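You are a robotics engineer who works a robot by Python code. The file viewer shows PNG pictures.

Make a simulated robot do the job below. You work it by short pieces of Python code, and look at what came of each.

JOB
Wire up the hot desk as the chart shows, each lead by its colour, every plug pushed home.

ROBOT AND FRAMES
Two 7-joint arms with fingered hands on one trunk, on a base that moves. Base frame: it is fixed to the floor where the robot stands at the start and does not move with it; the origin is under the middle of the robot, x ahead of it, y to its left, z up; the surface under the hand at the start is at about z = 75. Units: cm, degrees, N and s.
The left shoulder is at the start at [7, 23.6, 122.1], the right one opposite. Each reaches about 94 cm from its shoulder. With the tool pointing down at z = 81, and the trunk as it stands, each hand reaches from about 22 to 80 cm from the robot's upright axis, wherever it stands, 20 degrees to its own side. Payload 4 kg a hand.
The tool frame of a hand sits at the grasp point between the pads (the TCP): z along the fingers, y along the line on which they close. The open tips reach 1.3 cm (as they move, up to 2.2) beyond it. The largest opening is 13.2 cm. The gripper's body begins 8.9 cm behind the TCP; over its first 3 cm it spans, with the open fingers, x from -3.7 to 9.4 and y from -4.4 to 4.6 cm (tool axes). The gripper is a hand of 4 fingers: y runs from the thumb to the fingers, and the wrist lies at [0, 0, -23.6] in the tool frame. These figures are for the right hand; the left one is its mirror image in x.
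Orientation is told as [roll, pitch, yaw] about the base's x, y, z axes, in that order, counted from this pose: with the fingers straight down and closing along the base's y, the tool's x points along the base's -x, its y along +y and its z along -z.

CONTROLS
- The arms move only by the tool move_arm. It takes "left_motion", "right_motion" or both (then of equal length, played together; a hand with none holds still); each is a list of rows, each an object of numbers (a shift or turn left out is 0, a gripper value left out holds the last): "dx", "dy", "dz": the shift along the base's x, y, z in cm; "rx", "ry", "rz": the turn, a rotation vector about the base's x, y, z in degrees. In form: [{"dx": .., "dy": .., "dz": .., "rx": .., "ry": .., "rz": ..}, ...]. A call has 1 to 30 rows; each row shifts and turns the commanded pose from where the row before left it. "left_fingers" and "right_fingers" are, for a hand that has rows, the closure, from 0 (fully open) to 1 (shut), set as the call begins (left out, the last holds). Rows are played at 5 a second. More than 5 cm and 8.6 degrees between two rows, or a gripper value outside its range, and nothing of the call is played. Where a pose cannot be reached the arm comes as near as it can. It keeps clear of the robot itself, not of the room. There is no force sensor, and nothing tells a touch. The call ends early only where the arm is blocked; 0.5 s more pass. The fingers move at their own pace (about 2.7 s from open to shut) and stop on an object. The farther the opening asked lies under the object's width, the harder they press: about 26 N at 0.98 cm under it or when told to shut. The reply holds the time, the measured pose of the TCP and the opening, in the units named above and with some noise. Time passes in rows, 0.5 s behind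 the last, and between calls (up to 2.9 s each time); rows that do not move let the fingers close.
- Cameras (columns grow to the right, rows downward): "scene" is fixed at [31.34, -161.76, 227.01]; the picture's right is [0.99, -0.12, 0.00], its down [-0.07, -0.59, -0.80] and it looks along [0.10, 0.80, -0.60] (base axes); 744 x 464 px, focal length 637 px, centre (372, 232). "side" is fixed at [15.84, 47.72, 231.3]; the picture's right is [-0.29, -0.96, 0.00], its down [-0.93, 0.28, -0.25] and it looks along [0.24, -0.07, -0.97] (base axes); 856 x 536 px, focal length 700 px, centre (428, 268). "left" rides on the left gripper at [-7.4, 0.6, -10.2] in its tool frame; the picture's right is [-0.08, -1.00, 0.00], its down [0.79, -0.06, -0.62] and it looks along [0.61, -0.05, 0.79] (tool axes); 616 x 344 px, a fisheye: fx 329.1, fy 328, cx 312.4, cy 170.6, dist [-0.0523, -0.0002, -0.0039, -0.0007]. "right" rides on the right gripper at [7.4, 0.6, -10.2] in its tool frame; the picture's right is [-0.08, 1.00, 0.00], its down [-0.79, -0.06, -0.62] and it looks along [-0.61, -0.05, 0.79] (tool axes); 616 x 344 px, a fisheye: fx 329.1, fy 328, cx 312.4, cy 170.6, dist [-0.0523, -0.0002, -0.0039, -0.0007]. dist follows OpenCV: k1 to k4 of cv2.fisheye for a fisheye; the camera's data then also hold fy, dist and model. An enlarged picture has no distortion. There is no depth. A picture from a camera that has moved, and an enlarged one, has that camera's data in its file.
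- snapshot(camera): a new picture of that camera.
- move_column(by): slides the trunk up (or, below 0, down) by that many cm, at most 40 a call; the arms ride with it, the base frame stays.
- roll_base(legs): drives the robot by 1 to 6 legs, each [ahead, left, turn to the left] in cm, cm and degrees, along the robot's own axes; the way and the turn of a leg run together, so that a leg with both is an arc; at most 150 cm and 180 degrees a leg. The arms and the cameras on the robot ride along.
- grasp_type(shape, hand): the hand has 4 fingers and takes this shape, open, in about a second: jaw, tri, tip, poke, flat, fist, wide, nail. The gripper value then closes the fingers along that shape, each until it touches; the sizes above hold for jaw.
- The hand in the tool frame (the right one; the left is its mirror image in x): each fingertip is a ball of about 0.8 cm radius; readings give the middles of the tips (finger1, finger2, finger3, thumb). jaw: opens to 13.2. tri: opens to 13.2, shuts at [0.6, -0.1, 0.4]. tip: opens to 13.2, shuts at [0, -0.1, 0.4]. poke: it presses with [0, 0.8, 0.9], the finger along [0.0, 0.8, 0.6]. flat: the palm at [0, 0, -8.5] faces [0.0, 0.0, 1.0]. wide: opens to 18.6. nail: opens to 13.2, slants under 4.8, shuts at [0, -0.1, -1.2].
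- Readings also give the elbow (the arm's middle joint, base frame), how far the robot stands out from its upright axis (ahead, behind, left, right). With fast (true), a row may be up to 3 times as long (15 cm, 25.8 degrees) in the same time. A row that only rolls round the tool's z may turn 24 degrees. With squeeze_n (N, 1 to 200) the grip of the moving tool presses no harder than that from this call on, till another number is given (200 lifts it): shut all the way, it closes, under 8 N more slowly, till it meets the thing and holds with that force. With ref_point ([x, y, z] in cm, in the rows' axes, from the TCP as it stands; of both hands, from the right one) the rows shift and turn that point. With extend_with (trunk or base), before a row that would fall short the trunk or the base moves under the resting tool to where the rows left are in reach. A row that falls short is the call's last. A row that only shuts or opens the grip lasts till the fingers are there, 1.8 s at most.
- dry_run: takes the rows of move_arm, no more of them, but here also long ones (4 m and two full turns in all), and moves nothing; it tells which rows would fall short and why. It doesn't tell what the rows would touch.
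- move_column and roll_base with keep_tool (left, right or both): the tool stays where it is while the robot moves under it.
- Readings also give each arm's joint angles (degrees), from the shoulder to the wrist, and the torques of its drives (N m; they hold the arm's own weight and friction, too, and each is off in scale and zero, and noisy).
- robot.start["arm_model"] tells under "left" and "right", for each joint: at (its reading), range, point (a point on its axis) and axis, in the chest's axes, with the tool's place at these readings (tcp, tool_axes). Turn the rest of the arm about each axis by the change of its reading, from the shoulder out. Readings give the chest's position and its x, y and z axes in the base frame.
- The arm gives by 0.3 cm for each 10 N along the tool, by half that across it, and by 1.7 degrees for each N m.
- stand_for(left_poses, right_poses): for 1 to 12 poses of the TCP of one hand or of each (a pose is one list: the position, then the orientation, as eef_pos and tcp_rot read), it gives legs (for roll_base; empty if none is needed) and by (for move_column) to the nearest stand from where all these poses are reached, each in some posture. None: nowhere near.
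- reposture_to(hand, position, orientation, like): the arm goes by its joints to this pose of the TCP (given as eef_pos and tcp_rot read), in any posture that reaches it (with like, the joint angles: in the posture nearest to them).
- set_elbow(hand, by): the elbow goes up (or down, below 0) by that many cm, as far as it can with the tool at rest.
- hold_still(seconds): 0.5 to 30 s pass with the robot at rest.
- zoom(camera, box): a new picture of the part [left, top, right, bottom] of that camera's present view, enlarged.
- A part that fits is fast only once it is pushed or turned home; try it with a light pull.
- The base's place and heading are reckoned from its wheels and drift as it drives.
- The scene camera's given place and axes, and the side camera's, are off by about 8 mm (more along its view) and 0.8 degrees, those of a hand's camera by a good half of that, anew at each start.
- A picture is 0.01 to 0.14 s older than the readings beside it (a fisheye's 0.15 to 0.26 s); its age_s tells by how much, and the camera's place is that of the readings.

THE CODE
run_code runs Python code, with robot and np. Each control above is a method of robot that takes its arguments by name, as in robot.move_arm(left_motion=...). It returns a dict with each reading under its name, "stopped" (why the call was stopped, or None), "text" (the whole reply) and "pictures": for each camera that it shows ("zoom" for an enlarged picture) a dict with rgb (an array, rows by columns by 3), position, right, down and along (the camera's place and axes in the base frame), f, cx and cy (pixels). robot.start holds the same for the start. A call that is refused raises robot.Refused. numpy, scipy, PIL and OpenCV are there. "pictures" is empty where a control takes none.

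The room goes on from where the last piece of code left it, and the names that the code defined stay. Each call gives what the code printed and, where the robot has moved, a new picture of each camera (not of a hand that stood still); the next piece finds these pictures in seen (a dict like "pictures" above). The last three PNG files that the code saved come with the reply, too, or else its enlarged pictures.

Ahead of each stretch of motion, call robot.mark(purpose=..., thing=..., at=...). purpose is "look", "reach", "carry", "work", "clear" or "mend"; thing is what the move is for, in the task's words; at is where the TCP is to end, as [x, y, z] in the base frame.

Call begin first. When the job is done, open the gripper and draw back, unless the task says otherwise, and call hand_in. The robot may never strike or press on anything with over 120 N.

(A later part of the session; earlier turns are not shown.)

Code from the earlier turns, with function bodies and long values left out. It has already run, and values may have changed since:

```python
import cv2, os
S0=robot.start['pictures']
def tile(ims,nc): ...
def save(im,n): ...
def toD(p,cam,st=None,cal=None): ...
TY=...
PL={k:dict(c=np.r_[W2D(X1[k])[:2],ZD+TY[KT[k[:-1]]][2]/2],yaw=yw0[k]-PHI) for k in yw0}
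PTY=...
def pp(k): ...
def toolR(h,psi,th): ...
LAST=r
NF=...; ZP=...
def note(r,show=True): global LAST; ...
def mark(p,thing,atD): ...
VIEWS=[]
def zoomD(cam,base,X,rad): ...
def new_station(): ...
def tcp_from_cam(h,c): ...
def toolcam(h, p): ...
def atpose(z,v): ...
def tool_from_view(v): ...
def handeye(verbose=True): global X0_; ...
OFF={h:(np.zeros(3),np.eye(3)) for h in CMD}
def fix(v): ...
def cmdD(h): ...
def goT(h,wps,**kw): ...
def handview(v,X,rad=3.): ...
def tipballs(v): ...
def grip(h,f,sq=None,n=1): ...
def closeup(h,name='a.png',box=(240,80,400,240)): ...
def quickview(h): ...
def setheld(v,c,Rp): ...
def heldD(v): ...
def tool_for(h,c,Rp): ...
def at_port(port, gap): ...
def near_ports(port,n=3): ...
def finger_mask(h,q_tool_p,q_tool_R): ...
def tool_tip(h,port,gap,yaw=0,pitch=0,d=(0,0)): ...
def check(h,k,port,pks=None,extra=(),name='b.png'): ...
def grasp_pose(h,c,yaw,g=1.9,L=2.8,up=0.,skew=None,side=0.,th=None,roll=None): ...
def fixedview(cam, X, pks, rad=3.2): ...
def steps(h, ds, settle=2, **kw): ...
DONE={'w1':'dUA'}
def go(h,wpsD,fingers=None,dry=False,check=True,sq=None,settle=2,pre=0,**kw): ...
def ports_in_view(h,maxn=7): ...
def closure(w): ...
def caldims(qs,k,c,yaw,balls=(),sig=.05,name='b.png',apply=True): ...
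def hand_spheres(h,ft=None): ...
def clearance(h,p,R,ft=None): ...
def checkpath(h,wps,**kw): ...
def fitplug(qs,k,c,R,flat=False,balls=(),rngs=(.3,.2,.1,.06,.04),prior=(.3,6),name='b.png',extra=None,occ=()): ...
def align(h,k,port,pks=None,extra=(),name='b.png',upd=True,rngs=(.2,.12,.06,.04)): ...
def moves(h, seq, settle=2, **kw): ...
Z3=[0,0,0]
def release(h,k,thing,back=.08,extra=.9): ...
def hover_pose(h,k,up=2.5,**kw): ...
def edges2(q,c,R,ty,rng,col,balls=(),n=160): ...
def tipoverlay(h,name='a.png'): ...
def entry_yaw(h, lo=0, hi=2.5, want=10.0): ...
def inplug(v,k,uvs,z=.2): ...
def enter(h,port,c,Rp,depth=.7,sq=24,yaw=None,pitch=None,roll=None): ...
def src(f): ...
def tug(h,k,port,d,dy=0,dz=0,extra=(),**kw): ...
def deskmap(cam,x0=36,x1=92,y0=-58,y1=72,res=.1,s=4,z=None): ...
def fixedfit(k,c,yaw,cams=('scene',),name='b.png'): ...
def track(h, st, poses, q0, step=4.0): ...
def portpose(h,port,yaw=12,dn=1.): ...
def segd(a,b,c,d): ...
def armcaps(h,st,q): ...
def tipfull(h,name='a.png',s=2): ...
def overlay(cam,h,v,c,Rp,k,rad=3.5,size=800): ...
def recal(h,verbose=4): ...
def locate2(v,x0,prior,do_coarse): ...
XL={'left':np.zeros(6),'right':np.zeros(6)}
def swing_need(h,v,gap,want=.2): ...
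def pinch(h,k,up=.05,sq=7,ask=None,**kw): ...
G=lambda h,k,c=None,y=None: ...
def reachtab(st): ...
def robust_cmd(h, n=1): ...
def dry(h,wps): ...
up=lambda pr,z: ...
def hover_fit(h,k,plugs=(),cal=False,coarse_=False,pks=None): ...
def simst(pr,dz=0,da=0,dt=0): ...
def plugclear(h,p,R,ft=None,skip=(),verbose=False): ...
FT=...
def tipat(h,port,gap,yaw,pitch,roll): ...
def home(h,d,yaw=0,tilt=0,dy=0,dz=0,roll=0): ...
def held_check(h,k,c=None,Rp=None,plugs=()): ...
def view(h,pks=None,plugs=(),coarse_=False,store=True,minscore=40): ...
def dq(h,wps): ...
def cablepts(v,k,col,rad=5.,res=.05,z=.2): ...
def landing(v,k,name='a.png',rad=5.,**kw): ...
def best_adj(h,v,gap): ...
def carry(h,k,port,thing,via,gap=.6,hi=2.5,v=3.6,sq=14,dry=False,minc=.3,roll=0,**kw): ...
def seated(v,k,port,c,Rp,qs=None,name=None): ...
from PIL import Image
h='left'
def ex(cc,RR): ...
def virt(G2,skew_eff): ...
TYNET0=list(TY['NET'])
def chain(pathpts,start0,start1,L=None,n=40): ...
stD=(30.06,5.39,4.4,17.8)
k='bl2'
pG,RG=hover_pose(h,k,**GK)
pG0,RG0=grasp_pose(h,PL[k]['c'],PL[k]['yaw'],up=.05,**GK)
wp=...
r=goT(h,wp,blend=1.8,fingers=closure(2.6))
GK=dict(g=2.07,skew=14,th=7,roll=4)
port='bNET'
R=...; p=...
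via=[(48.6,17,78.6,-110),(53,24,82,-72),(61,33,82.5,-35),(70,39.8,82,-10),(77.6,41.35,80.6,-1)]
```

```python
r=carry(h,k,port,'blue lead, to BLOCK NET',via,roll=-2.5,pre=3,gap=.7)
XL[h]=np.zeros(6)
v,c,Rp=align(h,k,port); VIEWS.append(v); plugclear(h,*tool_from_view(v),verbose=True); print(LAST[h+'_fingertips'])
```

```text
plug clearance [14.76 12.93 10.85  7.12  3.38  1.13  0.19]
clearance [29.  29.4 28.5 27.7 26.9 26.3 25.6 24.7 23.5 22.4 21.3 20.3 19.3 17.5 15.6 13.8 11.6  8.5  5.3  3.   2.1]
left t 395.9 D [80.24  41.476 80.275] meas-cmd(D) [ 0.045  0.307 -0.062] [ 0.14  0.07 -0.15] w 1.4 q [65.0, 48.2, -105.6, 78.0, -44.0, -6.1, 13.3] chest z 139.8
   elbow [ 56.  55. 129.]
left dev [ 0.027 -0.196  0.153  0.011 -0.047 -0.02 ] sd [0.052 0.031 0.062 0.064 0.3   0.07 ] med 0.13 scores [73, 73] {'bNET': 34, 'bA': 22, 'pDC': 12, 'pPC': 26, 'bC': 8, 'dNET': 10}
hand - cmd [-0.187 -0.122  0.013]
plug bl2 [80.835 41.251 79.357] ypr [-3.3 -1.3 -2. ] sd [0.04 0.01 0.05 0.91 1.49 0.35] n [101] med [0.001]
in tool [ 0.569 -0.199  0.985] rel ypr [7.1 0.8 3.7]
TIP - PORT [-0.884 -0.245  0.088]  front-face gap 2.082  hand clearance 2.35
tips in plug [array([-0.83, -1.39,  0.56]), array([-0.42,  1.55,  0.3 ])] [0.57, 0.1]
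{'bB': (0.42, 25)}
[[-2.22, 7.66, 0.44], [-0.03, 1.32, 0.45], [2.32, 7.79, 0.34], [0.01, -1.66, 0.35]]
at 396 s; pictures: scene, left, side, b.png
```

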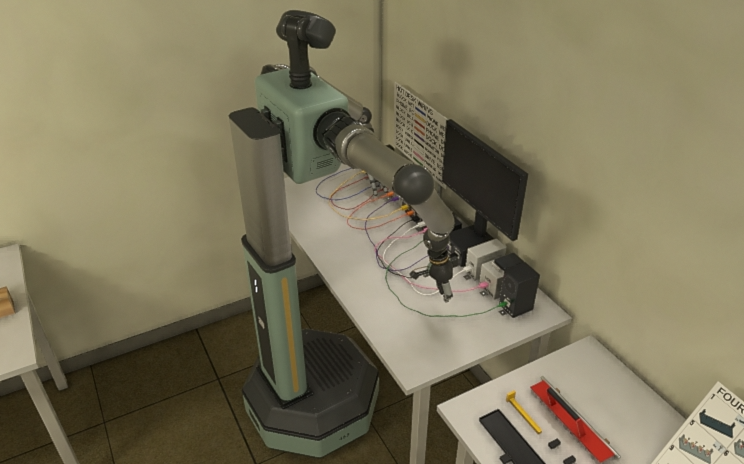

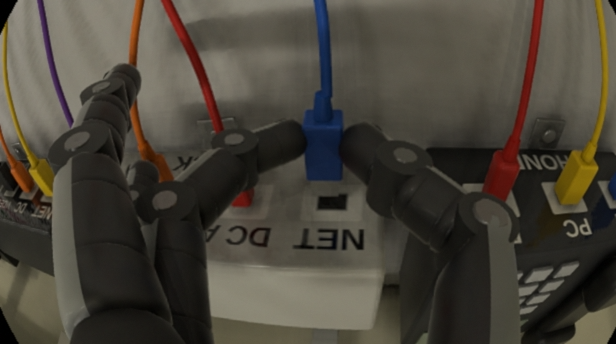

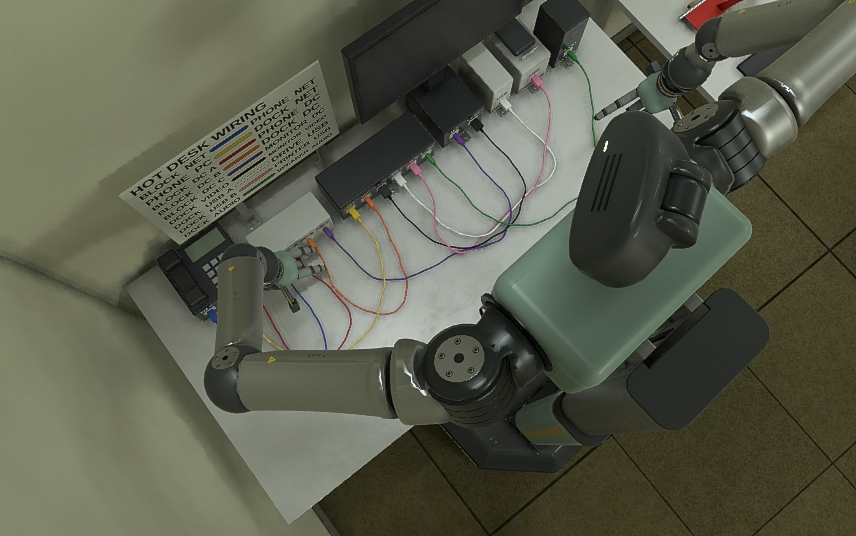

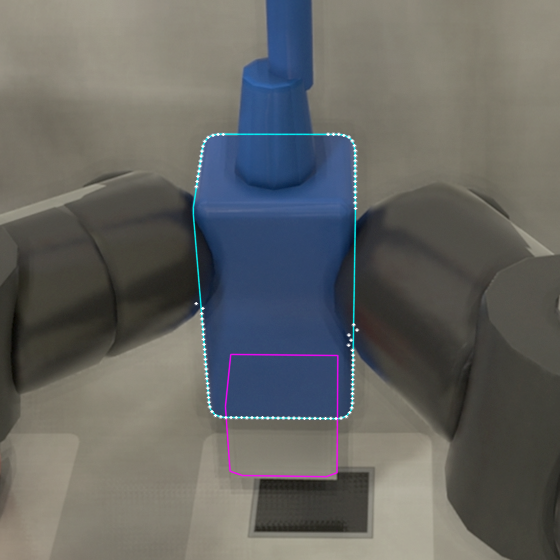

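```python
for ro in (-1.5,-2.2):
  for gap in (-.8,-1.25):
    p,R=tipat(h,port,gap,-1.6,-.7,ro); print(ro,gap,round(clearance(h,p,R),2),plugclear(h,p,R))
mark('work','blue lead, into BLOCK NET',tipat(h,port,-1.2,-1.5,0,-2)[0])
r=enter(h,port,c,Rp,depth=.8,yaw=-1.6,pitch=-.7,roll=-2.0)
v,c,Rp=align(h,k,port,upd=False); plugclear(h,*tool_from_view(v),verbose=True); gap=NF-(c+Rp[:,0]*1.4)[0]; best_adj(h,v,gap); print(LAST[h+'_fingertips'])
```

```text
-1.5 -0.8 0.42 -0.08
-1.5 -1.25 -0.03 -0.08
-2.2 -0.8 0.42 0.02
-2.2 -1.25 -0.03 0.02
left t 397.9 D [81.78  41.795 80.326] meas-cmd(D) [-0.105  0.48   0.041] [-0.02  0.38 -0.  ] w 1.3 q [66.5, 45.4, -107.0, 73.5, -44.9, -3.1, 15.3] chest z 139.7
left dev [ 0.051  0.012 -0.084  0.061 -0.026  0.036] sd [0.04  0.031 0.04  0.071 0.213 0.064] med 0.16 scores [69, 69, 63] {'bNET': 27, 'pDC': 21, 'bB': 13, 'pPC': 26, 'dNET': 18}
hand - cmd [-0.183  0.196  0.02 ]
plug bl2 [82.254 41.527 79.372] ypr [-3.9 -0.1 -0.3] sd [0.05 0.01 0.06 1.16 1.57 0.45] n [87] med [0.001]
in tool [ 0.517 -0.098  0.929] rel ypr [4.6 1.3 5.5]
TIP - PORT [0.534 0.004 0.048]  front-face gap 0.664  hand clearance 0.56
tips in plug [array([-0.71, -1.24,  0.5 ]), array([-0.43,  1.38,  0.3 ])] [2.08, -0.28]
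{'bB': (0.1, 25), 'bA': (1.29, 13)}
tilt 0 [(0, -0.22), (1, -0.1), (2, 0.02), (3, 0.09), (4, -0.01), (6, -0.19)]
tilt 2 [(0, -0.12), (1, 0.0), (2, 0.12), (3, 0.22), (4, 0.12), (6, -0.06)]
tilt 4 [(0, -0.02), (1, 0.1), (2, 0.23), (3, 0.35), (4, 0.25), (6, 0.07)]
[[-2.35, 7.86, 0.31], [-0.04, 1.24, 0.49], [2.3, 7.66, 0.43], [0.03, -1.4, 0.26]]
at 398 s; pictures: scene, left, side, b.png
```

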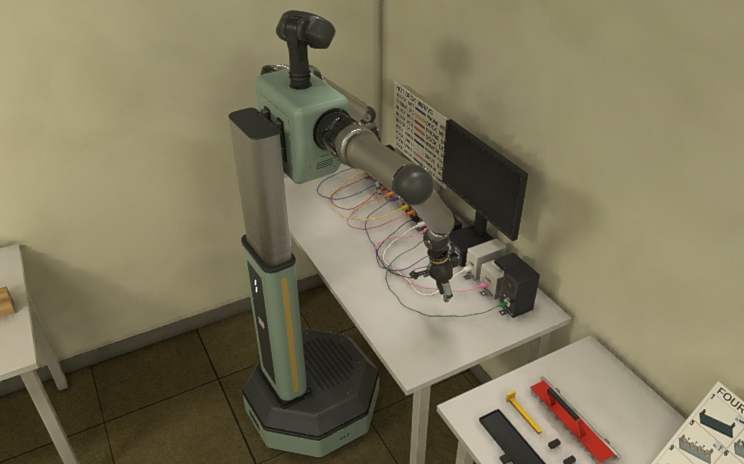

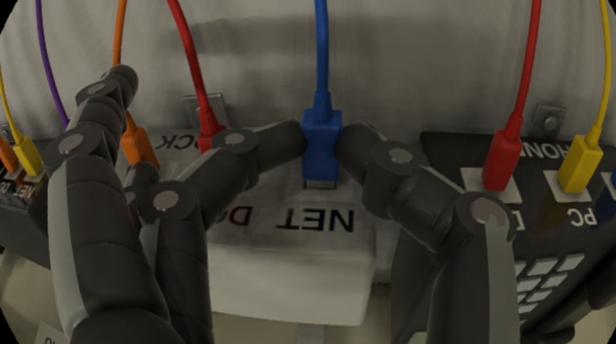

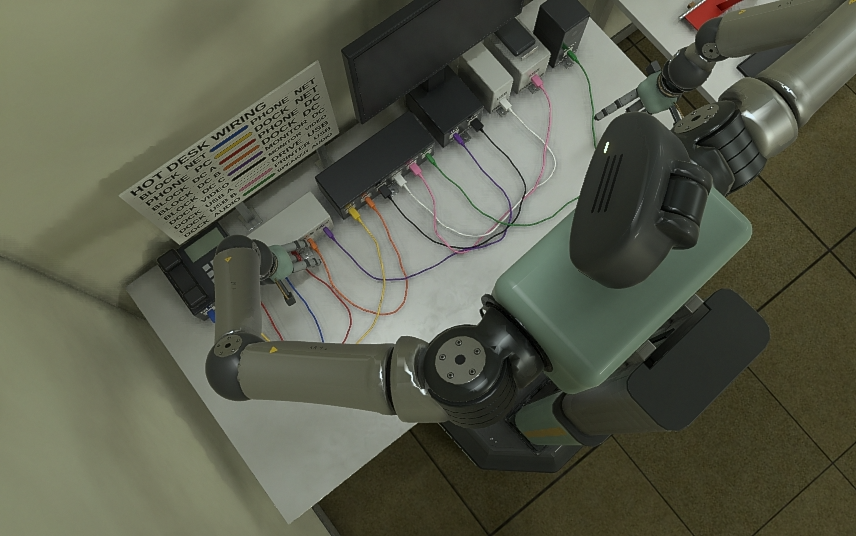

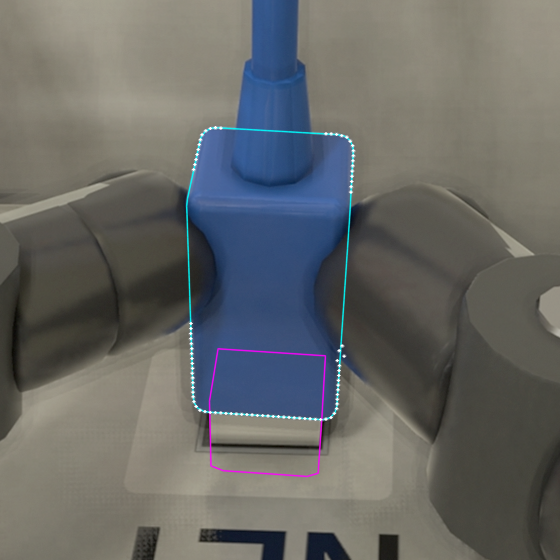

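```python
seq=[([.15,-.18,0],[-.5,0,-1.4]),([.22,-.14,0],[-.5,0,-1.4]),([.28,-.08,0],Z3),([.28,-.08,0],Z3),([.28,-.08,0.01],Z3),([.26,-.08,0.01],Z3)]
r=moves(h,seq)
v,c,Rp=align(h,k,port,upd=False); plugclear(h,*tool_from_view(v),verbose=True); gap=seated(v,k,port,c,Rp); dv=(tool_from_view(v)[0]-cmdD(h)[0]); defl=-dv[0]; print(dv)
```

```text
left t 399.6 D [82.374 41.394 80.276] meas-cmd(D) [-0.974  0.708 -0.031] [0.32 1.1  0.6 ] w 1.33 q [66.8, 43.2, -107.2, 69.6, -45.8, 0.1, 12.3] chest z 139.72
[[-2.35, 7.86, 0.31], [0.01, 1.32, 0.53], [2.3, 7.66, 0.43], [0.03, -1.4, 0.26]] [38.0, -1.51, 19.19, -0.26, 7.83, -0.38, -0.17]
left dev [-0.028  0.082  0.014  0.022 -0.028  0.064] sd [0.04  0.031 0.037 0.073 0.222 0.065] med 0.13 scores [70, 70, 70] {'bNET': 22, 'pDC': 26, 'bB': 15, 'pPC': 26, 'dNET': 17}
hand - cmd [-0.949  0.663 -0.065]
plug bl2 [82.861 41.381 79.363] ypr [-1.1 -0.1 -0.4] sd [0.06 0.02 0.09 1.61 2.3  0.79] n [85] med [0.002]
in tool [ 0.44  -0.126  0.857] rel ypr [9.7 0.1 6.2]
TIP - PORT [ 1.147 -0.015  0.037]  front-face gap 0.053  hand clearance 0.12
tips in plug [array([-0.7 , -1.31,  0.43]), array([-0.22,  1.36,  0.23])] [7.83, -0.38]
{'bB': (0.01, 25), 'bA': (0.99, 13)}
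plug bl2 [82.903 41.367 79.304] ypr [-0.9 -1.  -0. ] sd [0.03 0.01 0.05 0.98 2.   0.43] n [85] med [0.004]
seated gap 0.029
[-0.949  0.663 -0.065]
at 400 s; pictures: scene, left, side, b.png
```

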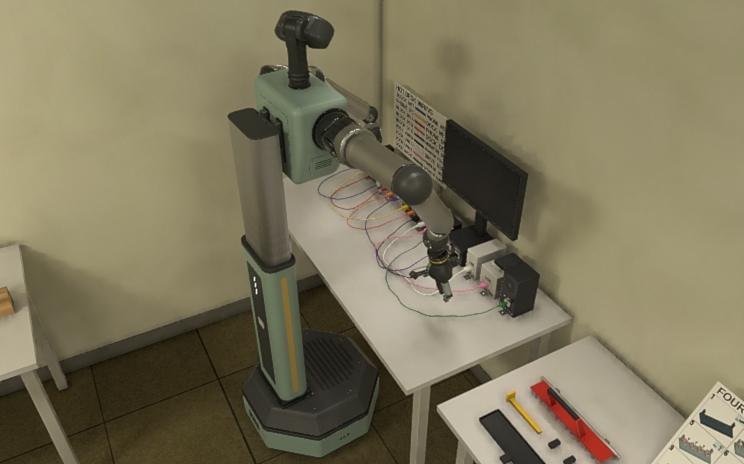

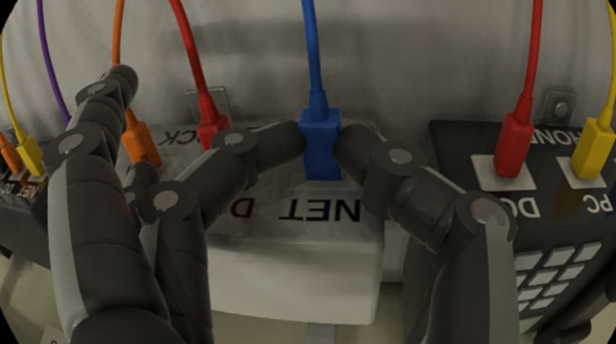

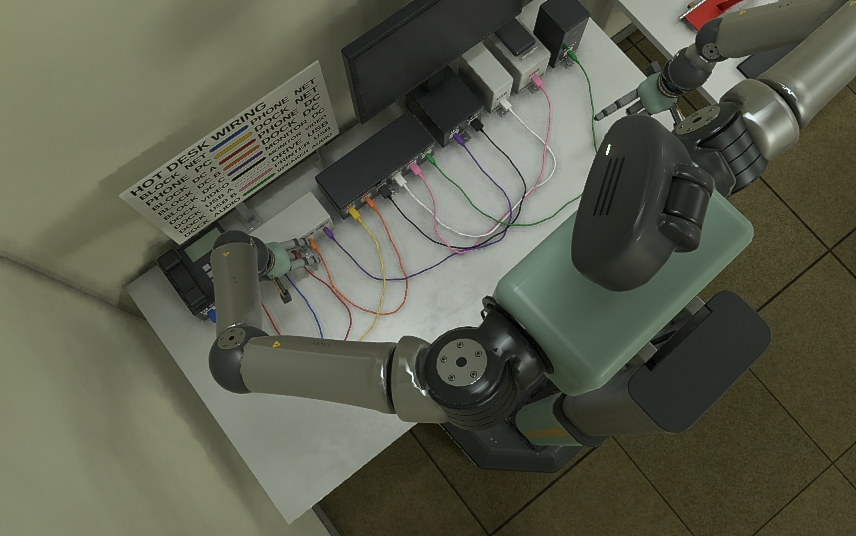

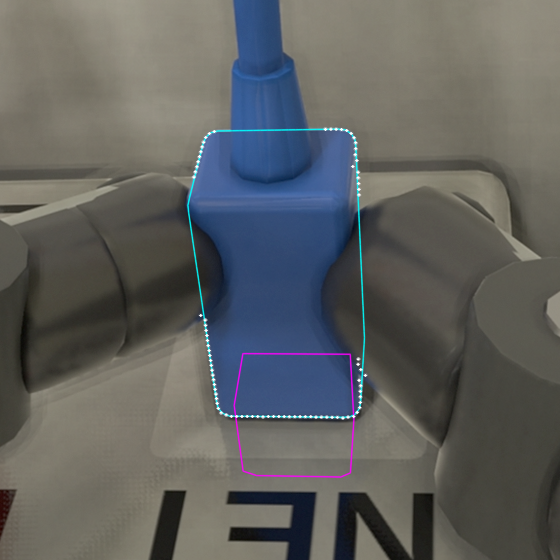

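```python
gap,pull=tug(h,k,port,defl+.38,dy=+.55); print(gap,pull)
v,c,Rp=align(h,k,port,upd=False,pks=['bNET','pDC','bB','pPC','dNET']); gap=seated(v,k,port,c,Rp,name='a.png')
```

```text
left t 400.7 D [82.337 41.463 80.296] meas-cmd(D) [ 0.317  0.227 -0.011] [-0.13  0.27  0.36] w 1.33 q [66.5, 45.0, -106.9, 72.0, -44.7, -0.9, 12.2] chest z 139.68
[[-2.35, 7.86, 0.31], [0.0, 1.21, 0.5], [2.3, 7.66, 0.43], [0.03, -1.4, 0.26]] [25.5, 4.17, 9.19, 0.39, 0.25, 0.32, -0.13]
left dev [ 0.05   0.024 -0.126  0.003 -0.039  0.011] sd [0.046 0.039 0.042 0.091 0.254 0.094] med 0.11 scores [72, 72, 72] {'bNET': 20, 'pDC': 27, 'bB': 16, 'pPC': 26, 'dNET': 15}
hand - cmd [ 0.262  0.154 -0.004]
plug bl2 [82.846 41.401 79.389] ypr [-1.9  0.2 -1. ] sd [0.06 0.02 0.09 1.53 2.09 0.78] n [84] med [0.002]
in tool [ 0.527 -0.134  0.91 ] rel ypr [9.1 1.3 6. ]
TIP - PORT [ 1.131 -0.033  0.052]  front-face gap 0.069  hand clearance 0.29
tips in plug [array([-0.78, -1.2 ,  0.47]), array([-0.34,  1.37,  0.28])] [0.25, 0.32]
0.06873463017305426 0.2617013683224627
left dev [ 0.043  0.04  -0.126 -0.034 -0.056 -0.031] sd [0.059 0.034 0.055 0.079 0.339 0.076] med 0.11 scores [73, 73, 72] {'bNET': 22, 'pDC': 28, 'bB': 16, 'pPC': 25, 'dNET': 11}
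hand - cmd [0.256 0.159 0.   ]
plug bl2 [82.84  41.405 79.393] ypr [-2.   0.2 -0.9] sd [0.06 0.02 0.09 1.6  2.12 0.81] n [83] med [0.002]
in tool [ 0.526 -0.135  0.91 ] rel ypr [9.2 1.4 6.1]
TIP - PORT [ 1.125 -0.03   0.055]  front-face gap 0.075  hand clearance 0.3
tips in plug [array([-0.77, -1.2 ,  0.47]), array([-0.34,  1.37,  0.27])] [0.25, 0.32]
plug bl2 [82.918 41.384 79.292] ypr [-1.6 -1.5 -0.3] sd [0.03 0.01 0.05 1.05 2.06 0.5 ] n [82] med [0.004]
seated gap 0.014
at 401 s; pictures: scene, side, c.png, b.png, a.png
```

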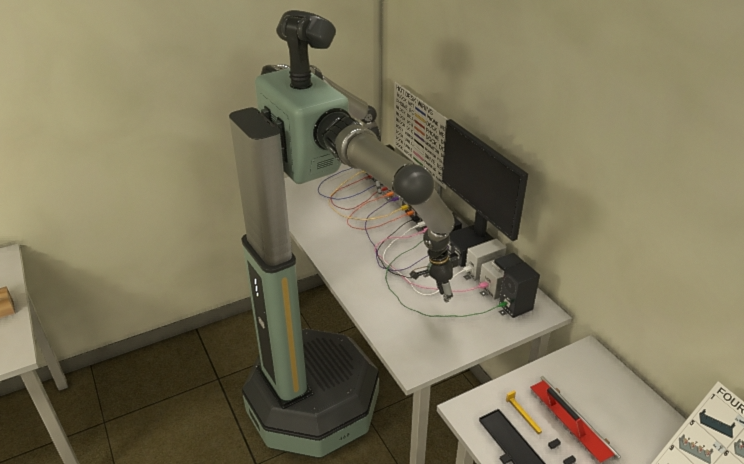

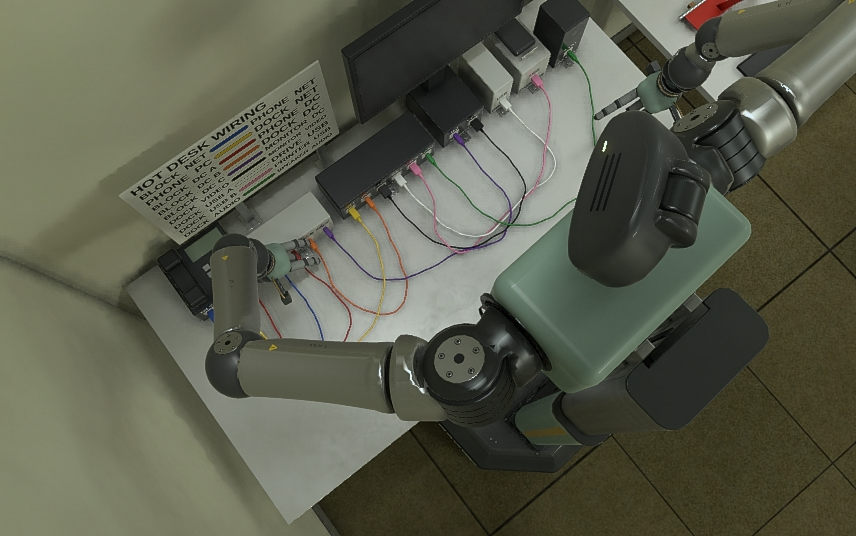

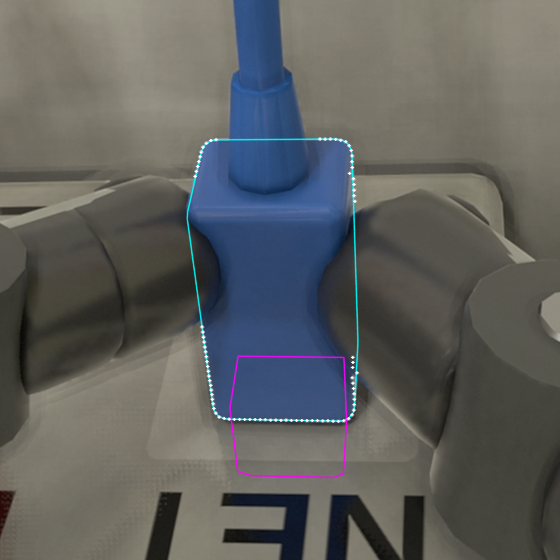

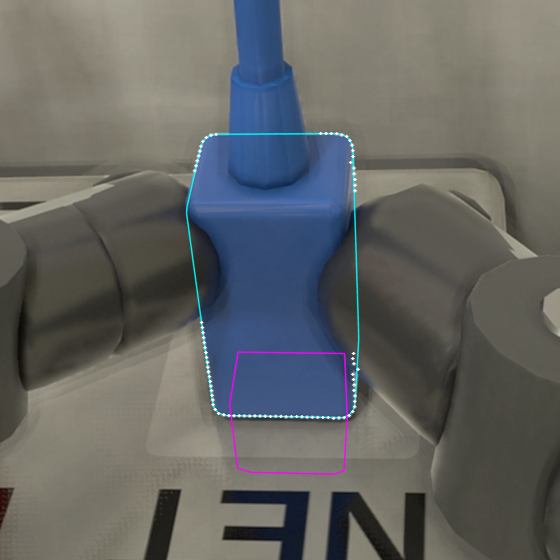

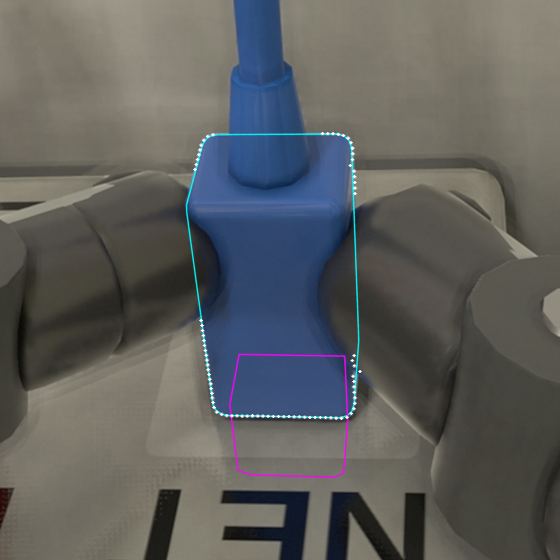

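```python
DONE['bl2']='bNET'
release(h,'bl2','blue lead, plug in BLOCK NET',back=.15,extra=.75); recal(h,verbose=False)
p,R=cmdD(h); pe=np.array([62,36,90.]); Re=toolR(h,-8,10)
wp=[(p+[-.9,0,2.8],R),(np.array([74,39,87.5]),toolR(h,-10,8)),(pe,Re)]
checkpath(h,wp,blend=1.8)
mark('clear','blue lead, plug in BLOCK NET',pe)
r=goT(h,wp,blend=1.8,fingers=closure(2.5))
```

```text
opened to 1.77
clearance [ 0.8  2.5  5.9  9.5 13.4 17.3 20.  21. ]
left t 403.7 D [62.128 36.222 90.158] meas-cmd(D) [0.059 0.332 0.083] [-0.01  0.3  -0.13] w 2.4 q [66.3, 68.6, -107.7, 128.0, -52.4, -36.4, 35.6] chest z 139.95
   elbow [ 47.  62. 133.]
at 404 s; pictures: scene, left, side
```

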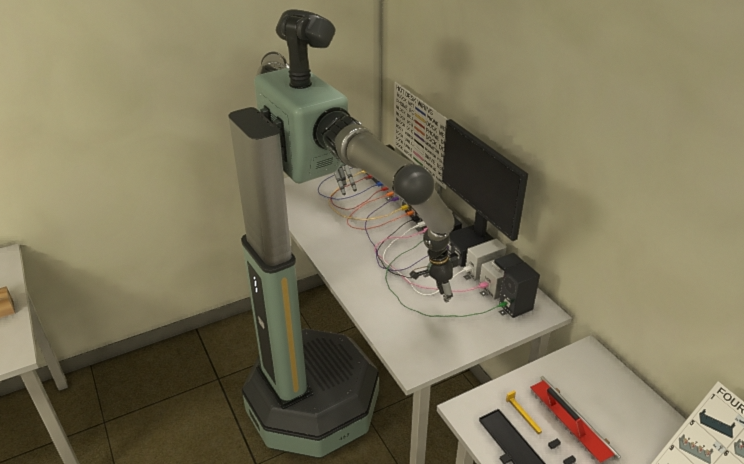

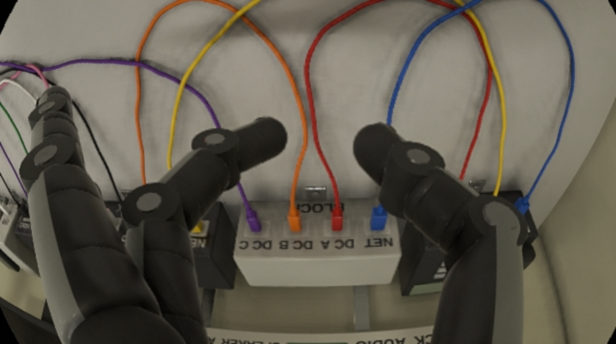

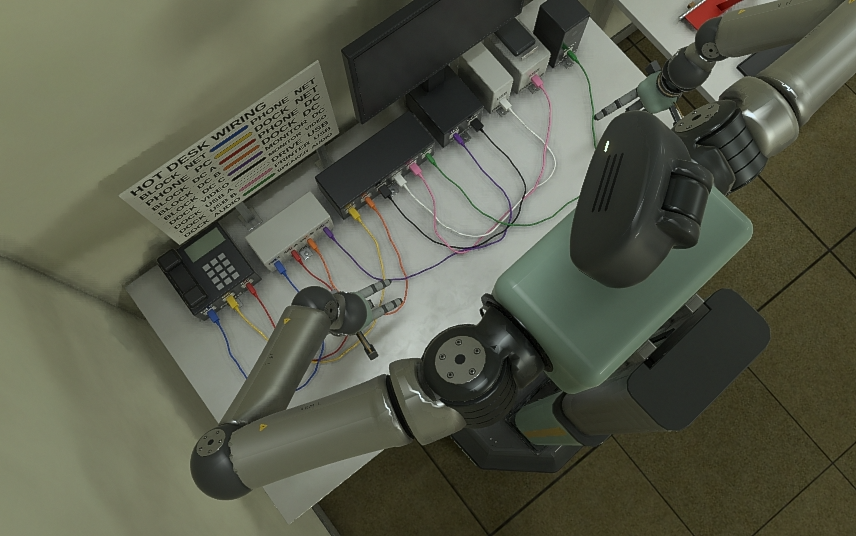

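```python
import io,contextlib
for cam in ('scene','side'): S0[cam]=robot.snapshot(camera=cam)['pictures'][cam]
z=robot.zoom(camera='side',box=[110,50,350,255]); Image.fromarray(z['pictures']['zoom']['rgb']).save('c.png')
NETB=list(TY['NET']); ims=[]; res={}
for kk,po in sorted(DONE.items(),key=lambda a:-pp(a[1])[1]):
    TY['NET'][:]=NETB if kk.startswith('bl') else TYNET0
    c0=pp(po)-[TY[PTY[po]][0]/2+.02,0,0]; q=toD(zoomD('side',S0['side'],c0,3.2),'side')
    with contextlib.redirect_stdout(io.StringIO()) as f:
        P_=pp(po)
        cc,RR=fitplug([q],kk,c0,np.eye(3),rngs=(.2,.12,.1),prior=(.3,3),name='a.png',extra=lambda c,R:np.r_[np.tile((c[2]-ZP+.02)/.01,10),np.tile(R[2,:2]/.01,10)])
    g=NF-(cc+RR[:,0]*TY[PTY[po]][0]/2)[0]; res[po]=g
    print(po,kk,'gap',round(g,2),'dt',round(cc[1]-pp(po)[1],2),'yaw',round(np.degrees(np.arctan2(RR[1,0],RR[0,0])),1))
    im=np.array(Image.open('a.png').convert('RGB').resize((280,280))); cv2.putText(im,po,(5,20),0,.7,(255,255,0),2); ims.append(im)
TY['NET'][:]=NETB
save(tile(ims,6),'a.png')
im,P2=deskmap('side',x0=44,x1=92,y0=-52,y1=66,res=.08,z=ZP); save(im,'b.png')
```

```text
pNET bl1 gap 0.03 dt 0.06 yaw -2.2
pPC y1 gap 0.03 dt 0.02 yaw -0.8
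pDC r1 gap 0.04 dt 0.01 yaw -1.2
bNET bl2 gap 0.02 dt 0.04 yaw -1.5
bA r2 gap 0.03 dt 0.04 yaw -1.2
bB o1 gap 0.06 dt -0.0 yaw -0.4
bC pu1 gap 0.06 dt -0.06 yaw 2.4
dNET y2 gap 0.02 dt -0.01 yaw -0.4
dDC o2 gap 0.06 dt 0.01 yaw -0.1
dVID bk1 gap 0.05 dt 0.01 yaw 0.6
dUA w1 gap 0.02 dt 0.02 yaw -0.1
dUB pk1 gap 0.0 dt -0.01 yaw -0.5
dAUD g1 gap 0.02 dt 0.02 yaw -0.9
mDC pu2 gap 0.06 dt 0.03 yaw -0.6
mVID bk2 gap 0.06 dt -0.05 yaw 2.1
drv w2 gap 0.01 dt -0.05 yaw 0.4
prn pk2 gap 0.06 dt 0.09 yaw -3.9
spk g2 gap 0.01 dt 0.0 yaw -0.6
at 404 s; pictures: c.png, a.png, b.png
```

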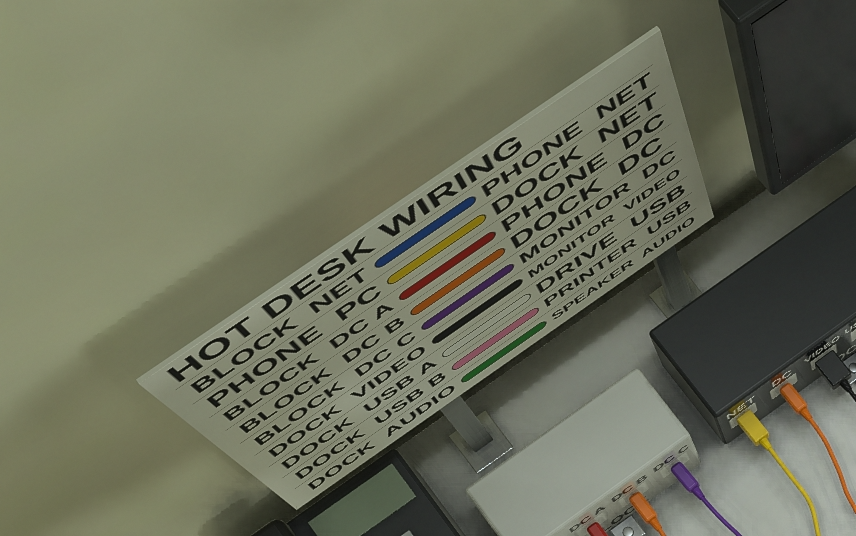

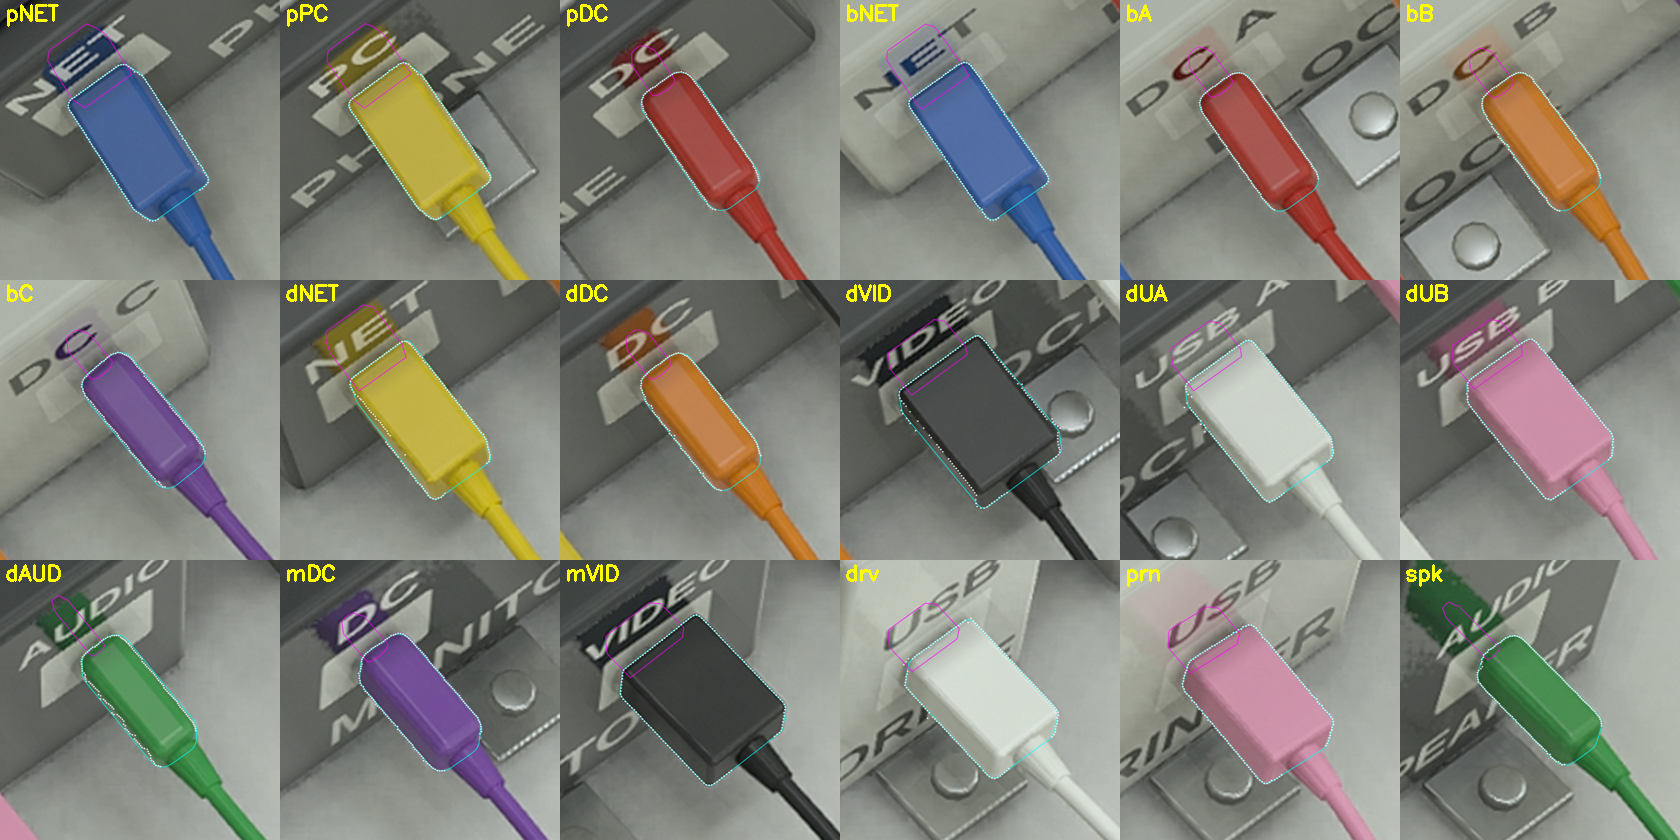

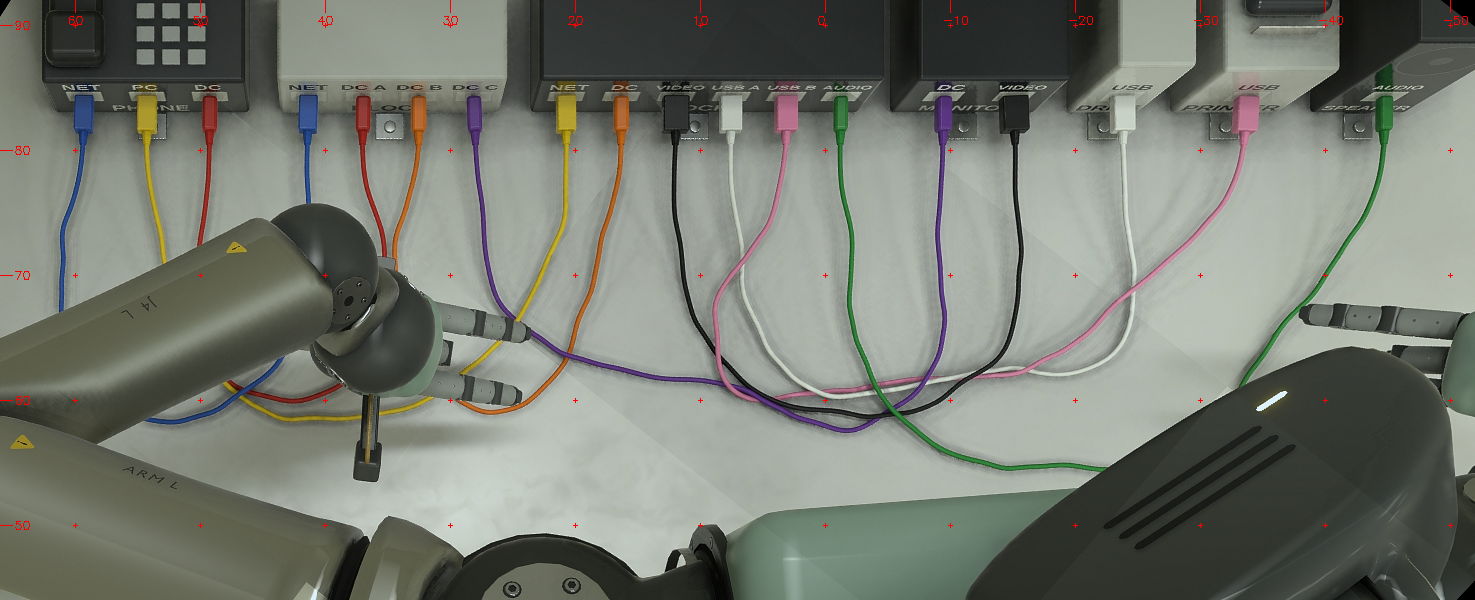

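```python
ims=[]
XL['right']=np.zeros(6); vr=view('right'); XL['left']=np.zeros(6); vl=view('left')
for vv,kk,po in ((vr,'pk2','prn'),(vr,'w2','drv'),(vr,'pu2','mDC'),(vl,'pu1','bC'),(vl,'o1','bB'),(vl,'r2','bA')):
    c0=pp(po)-[TY[PTY[po]][0]/2+.02,0,0]; q=handview(vv,c0)
    try:
        print(po); seated(None,kk,po,c0,np.eye(3),qs=[q],name='a.png'); ims.append(np.array(Image.open('a.png').convert('RGB')))
    except Exception as e: print(kk,e)
save(tile(ims,3),'a.png')
```

```text
right dev [-0.014  0.016 -0.016  0.092 -0.024  0.029] sd [0.094 0.099 0.126 0.078 0.205 0.115] med 0.15 scores [51, 51] {'spk': 24, 'prn': 8, 'drv': 14, 'mDC': 26}
left dev [ 0.096  0.101 -0.053 -0.022 -0.027 -0.019] sd [0.083 0.111 0.115 0.101 0.216 0.149] med 0.12 scores [93, 93] {'bA': 24, 'bB': 24, 'bNET': 21, 'bC': 22, 'pDC': 8, 'dNET': 19}
prn
pk2 Singular matrix
drv
plug w2 [ 82.896 -23.753  79.314] ypr [ 0.9 -0.6 -0.3] sd [0.05 0.02 0.03 2.84 1.29 0.99] n [134] med [0.015]
seated gap 0.018
mDC
plug pu2 [82.87  -9.429 79.309] ypr [-0.3 -0.8  2.1] sd [0.04 0.04 0.03 3.95 1.07 1.47] n [134] med [0.003]
seated gap 0.057
bC
plug pu1 [82.843 28.094 79.325] ypr [ 2.  -0.2 -5.9] sd [0.02 0.01 0.02 0.96 0.6  0.32] n [132] med [0.002]
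seated gap 0.084
bB
plug o1 [82.856 32.56  79.261] ypr [-0.2 -2.6  2.6] sd [0.02 0.01 0.02 0.86 0.79 0.27] n [134] med [0.003]
seated gap 0.072
bA
plug r2 [82.871 36.99  79.309] ypr [-1.4 -0.8 -1.4] sd [0.02 0.   0.02 0.74 0.85 0.22] n [135] med [0.002]
seated gap 0.057
at 404 s; pictures: a.png
```

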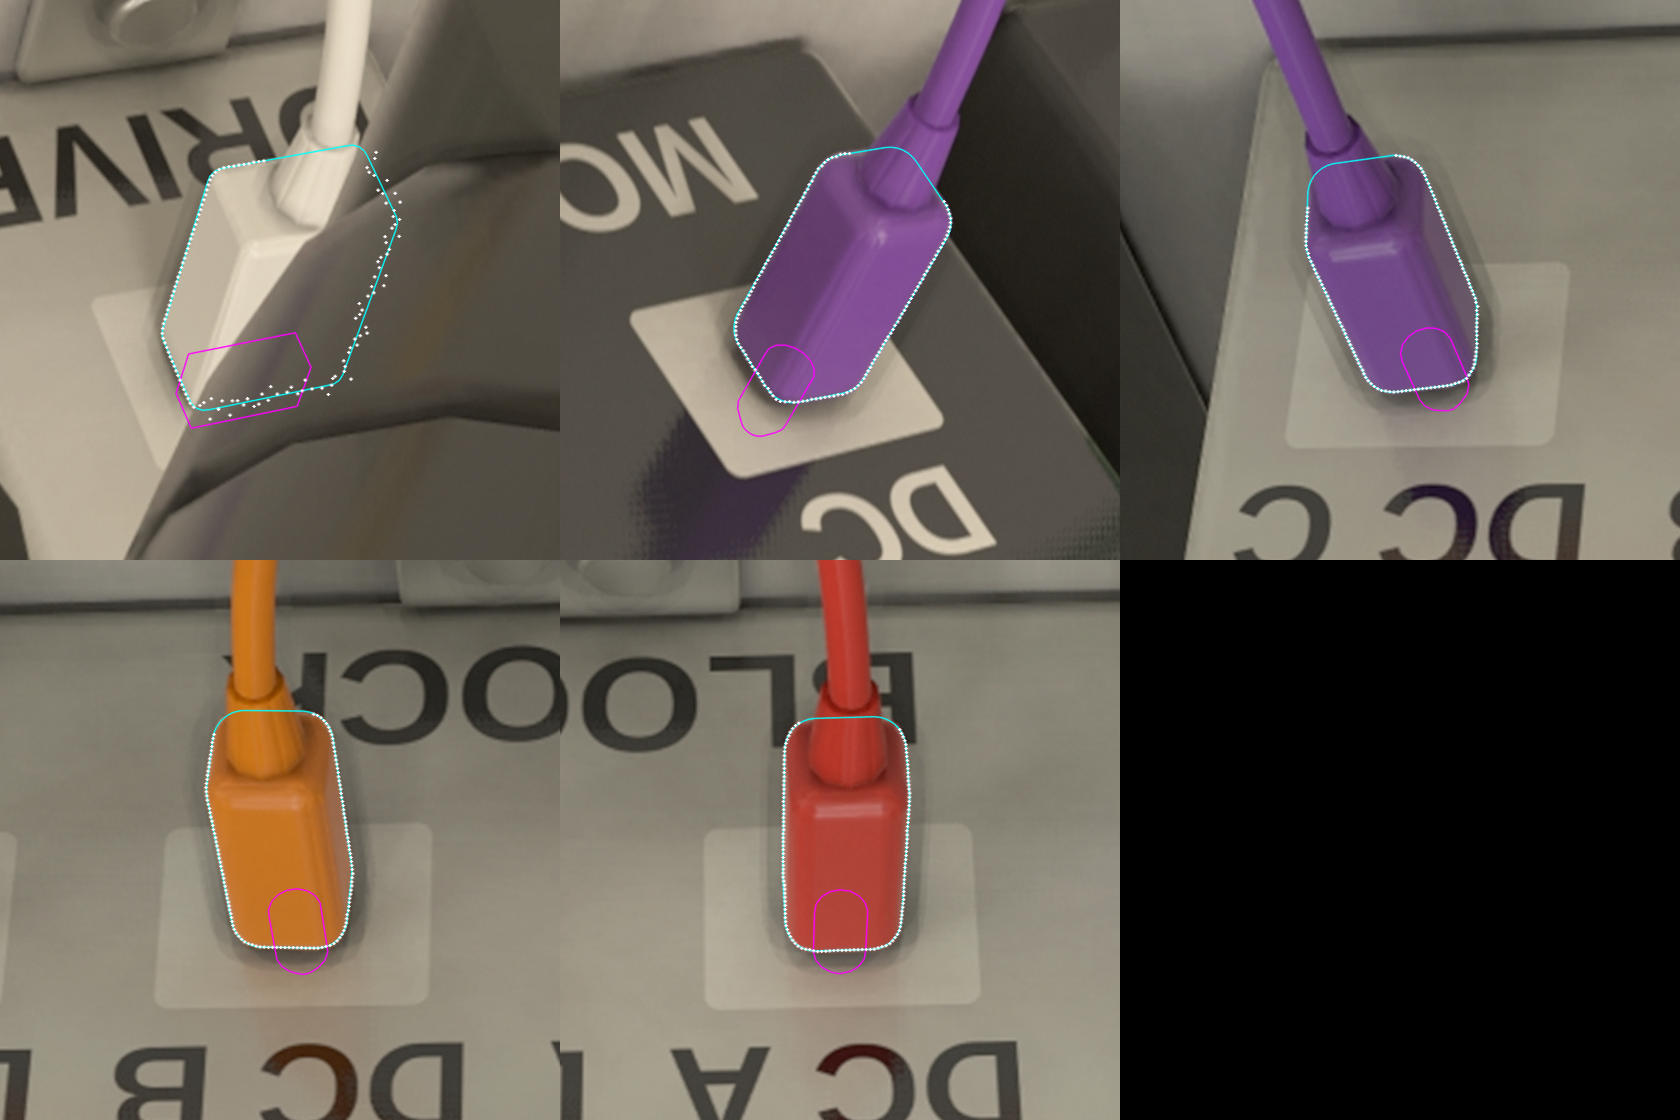

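```python
mark('clear','hands, after the last plug',cmdD('left')[0])
r=note(robot.move_arm(left_motion=[{}],right_motion=[{}],left_fingers=0.15,right_fingers=0.15,squeeze_n=200))
print(r['left_grip_width'],r['right_grip_width'],r['stopped'])
XL['right']=np.zeros(6); vr=view('right'); ims=[]
for vv,kk,po in ((vr,'pk2','prn'),(vr,'w2','drv'),(vr,'bk2','mVID'),(vr,'g2','spk')):
    c0=pp(po)-[TY[PTY[po]][0]/2+.02,0,0]; q=handview(vv,c0)
    try:
        print(po); seated(None,kk,po,c0,np.eye(3),qs=[q],name='a.png'); ims.append(np.array(Image.open('a.png').convert('RGB')))
    except Exception as e: print(kk,e)
save(tile(ims,2),'a.png')
```

```text
11.21 11.06 None
right dev [ 0.022  0.038 -0.027  0.087 -0.028  0.029] sd [0.101 0.103 0.133 0.08  0.217 0.122] med 0.15 scores [56, 57] {'spk': 24, 'prn': 21, 'drv': 8, 'mDC': 26}
prn
plug pk2 [ 82.847 -33.618  79.302] ypr [-3.6 -1.1  0.9] sd [0.02 0.   0.01 0.65 0.4  0.24] n [140] med [0.002]
seated gap 0.07
drv
plug w2 [ 82.959 -23.68   79.269] ypr [-2.1 -2.5  4.9] sd [0.06 0.03 0.04 3.64 1.75 1.37] n [126] med [0.037]
seated gap -0.042
mVID
plug bk2 [ 82.95  -15.057  79.313] ypr [ 0.9 -0.7 -2.1] sd [0.2  0.11 0.08 3.48 3.69 4.6 ] n [29] med [0.006]
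seated gap -0.021
spk
plug g2 [ 82.918 -44.686  79.306] ypr [-0.4 -0.9 -0.2] sd [0.02 0.01 0.03 1.11 1.12 0.35] n [127] med [0.004]
seated gap 0.012
at 406 s; pictures: scene, right, left, side, a.png
```

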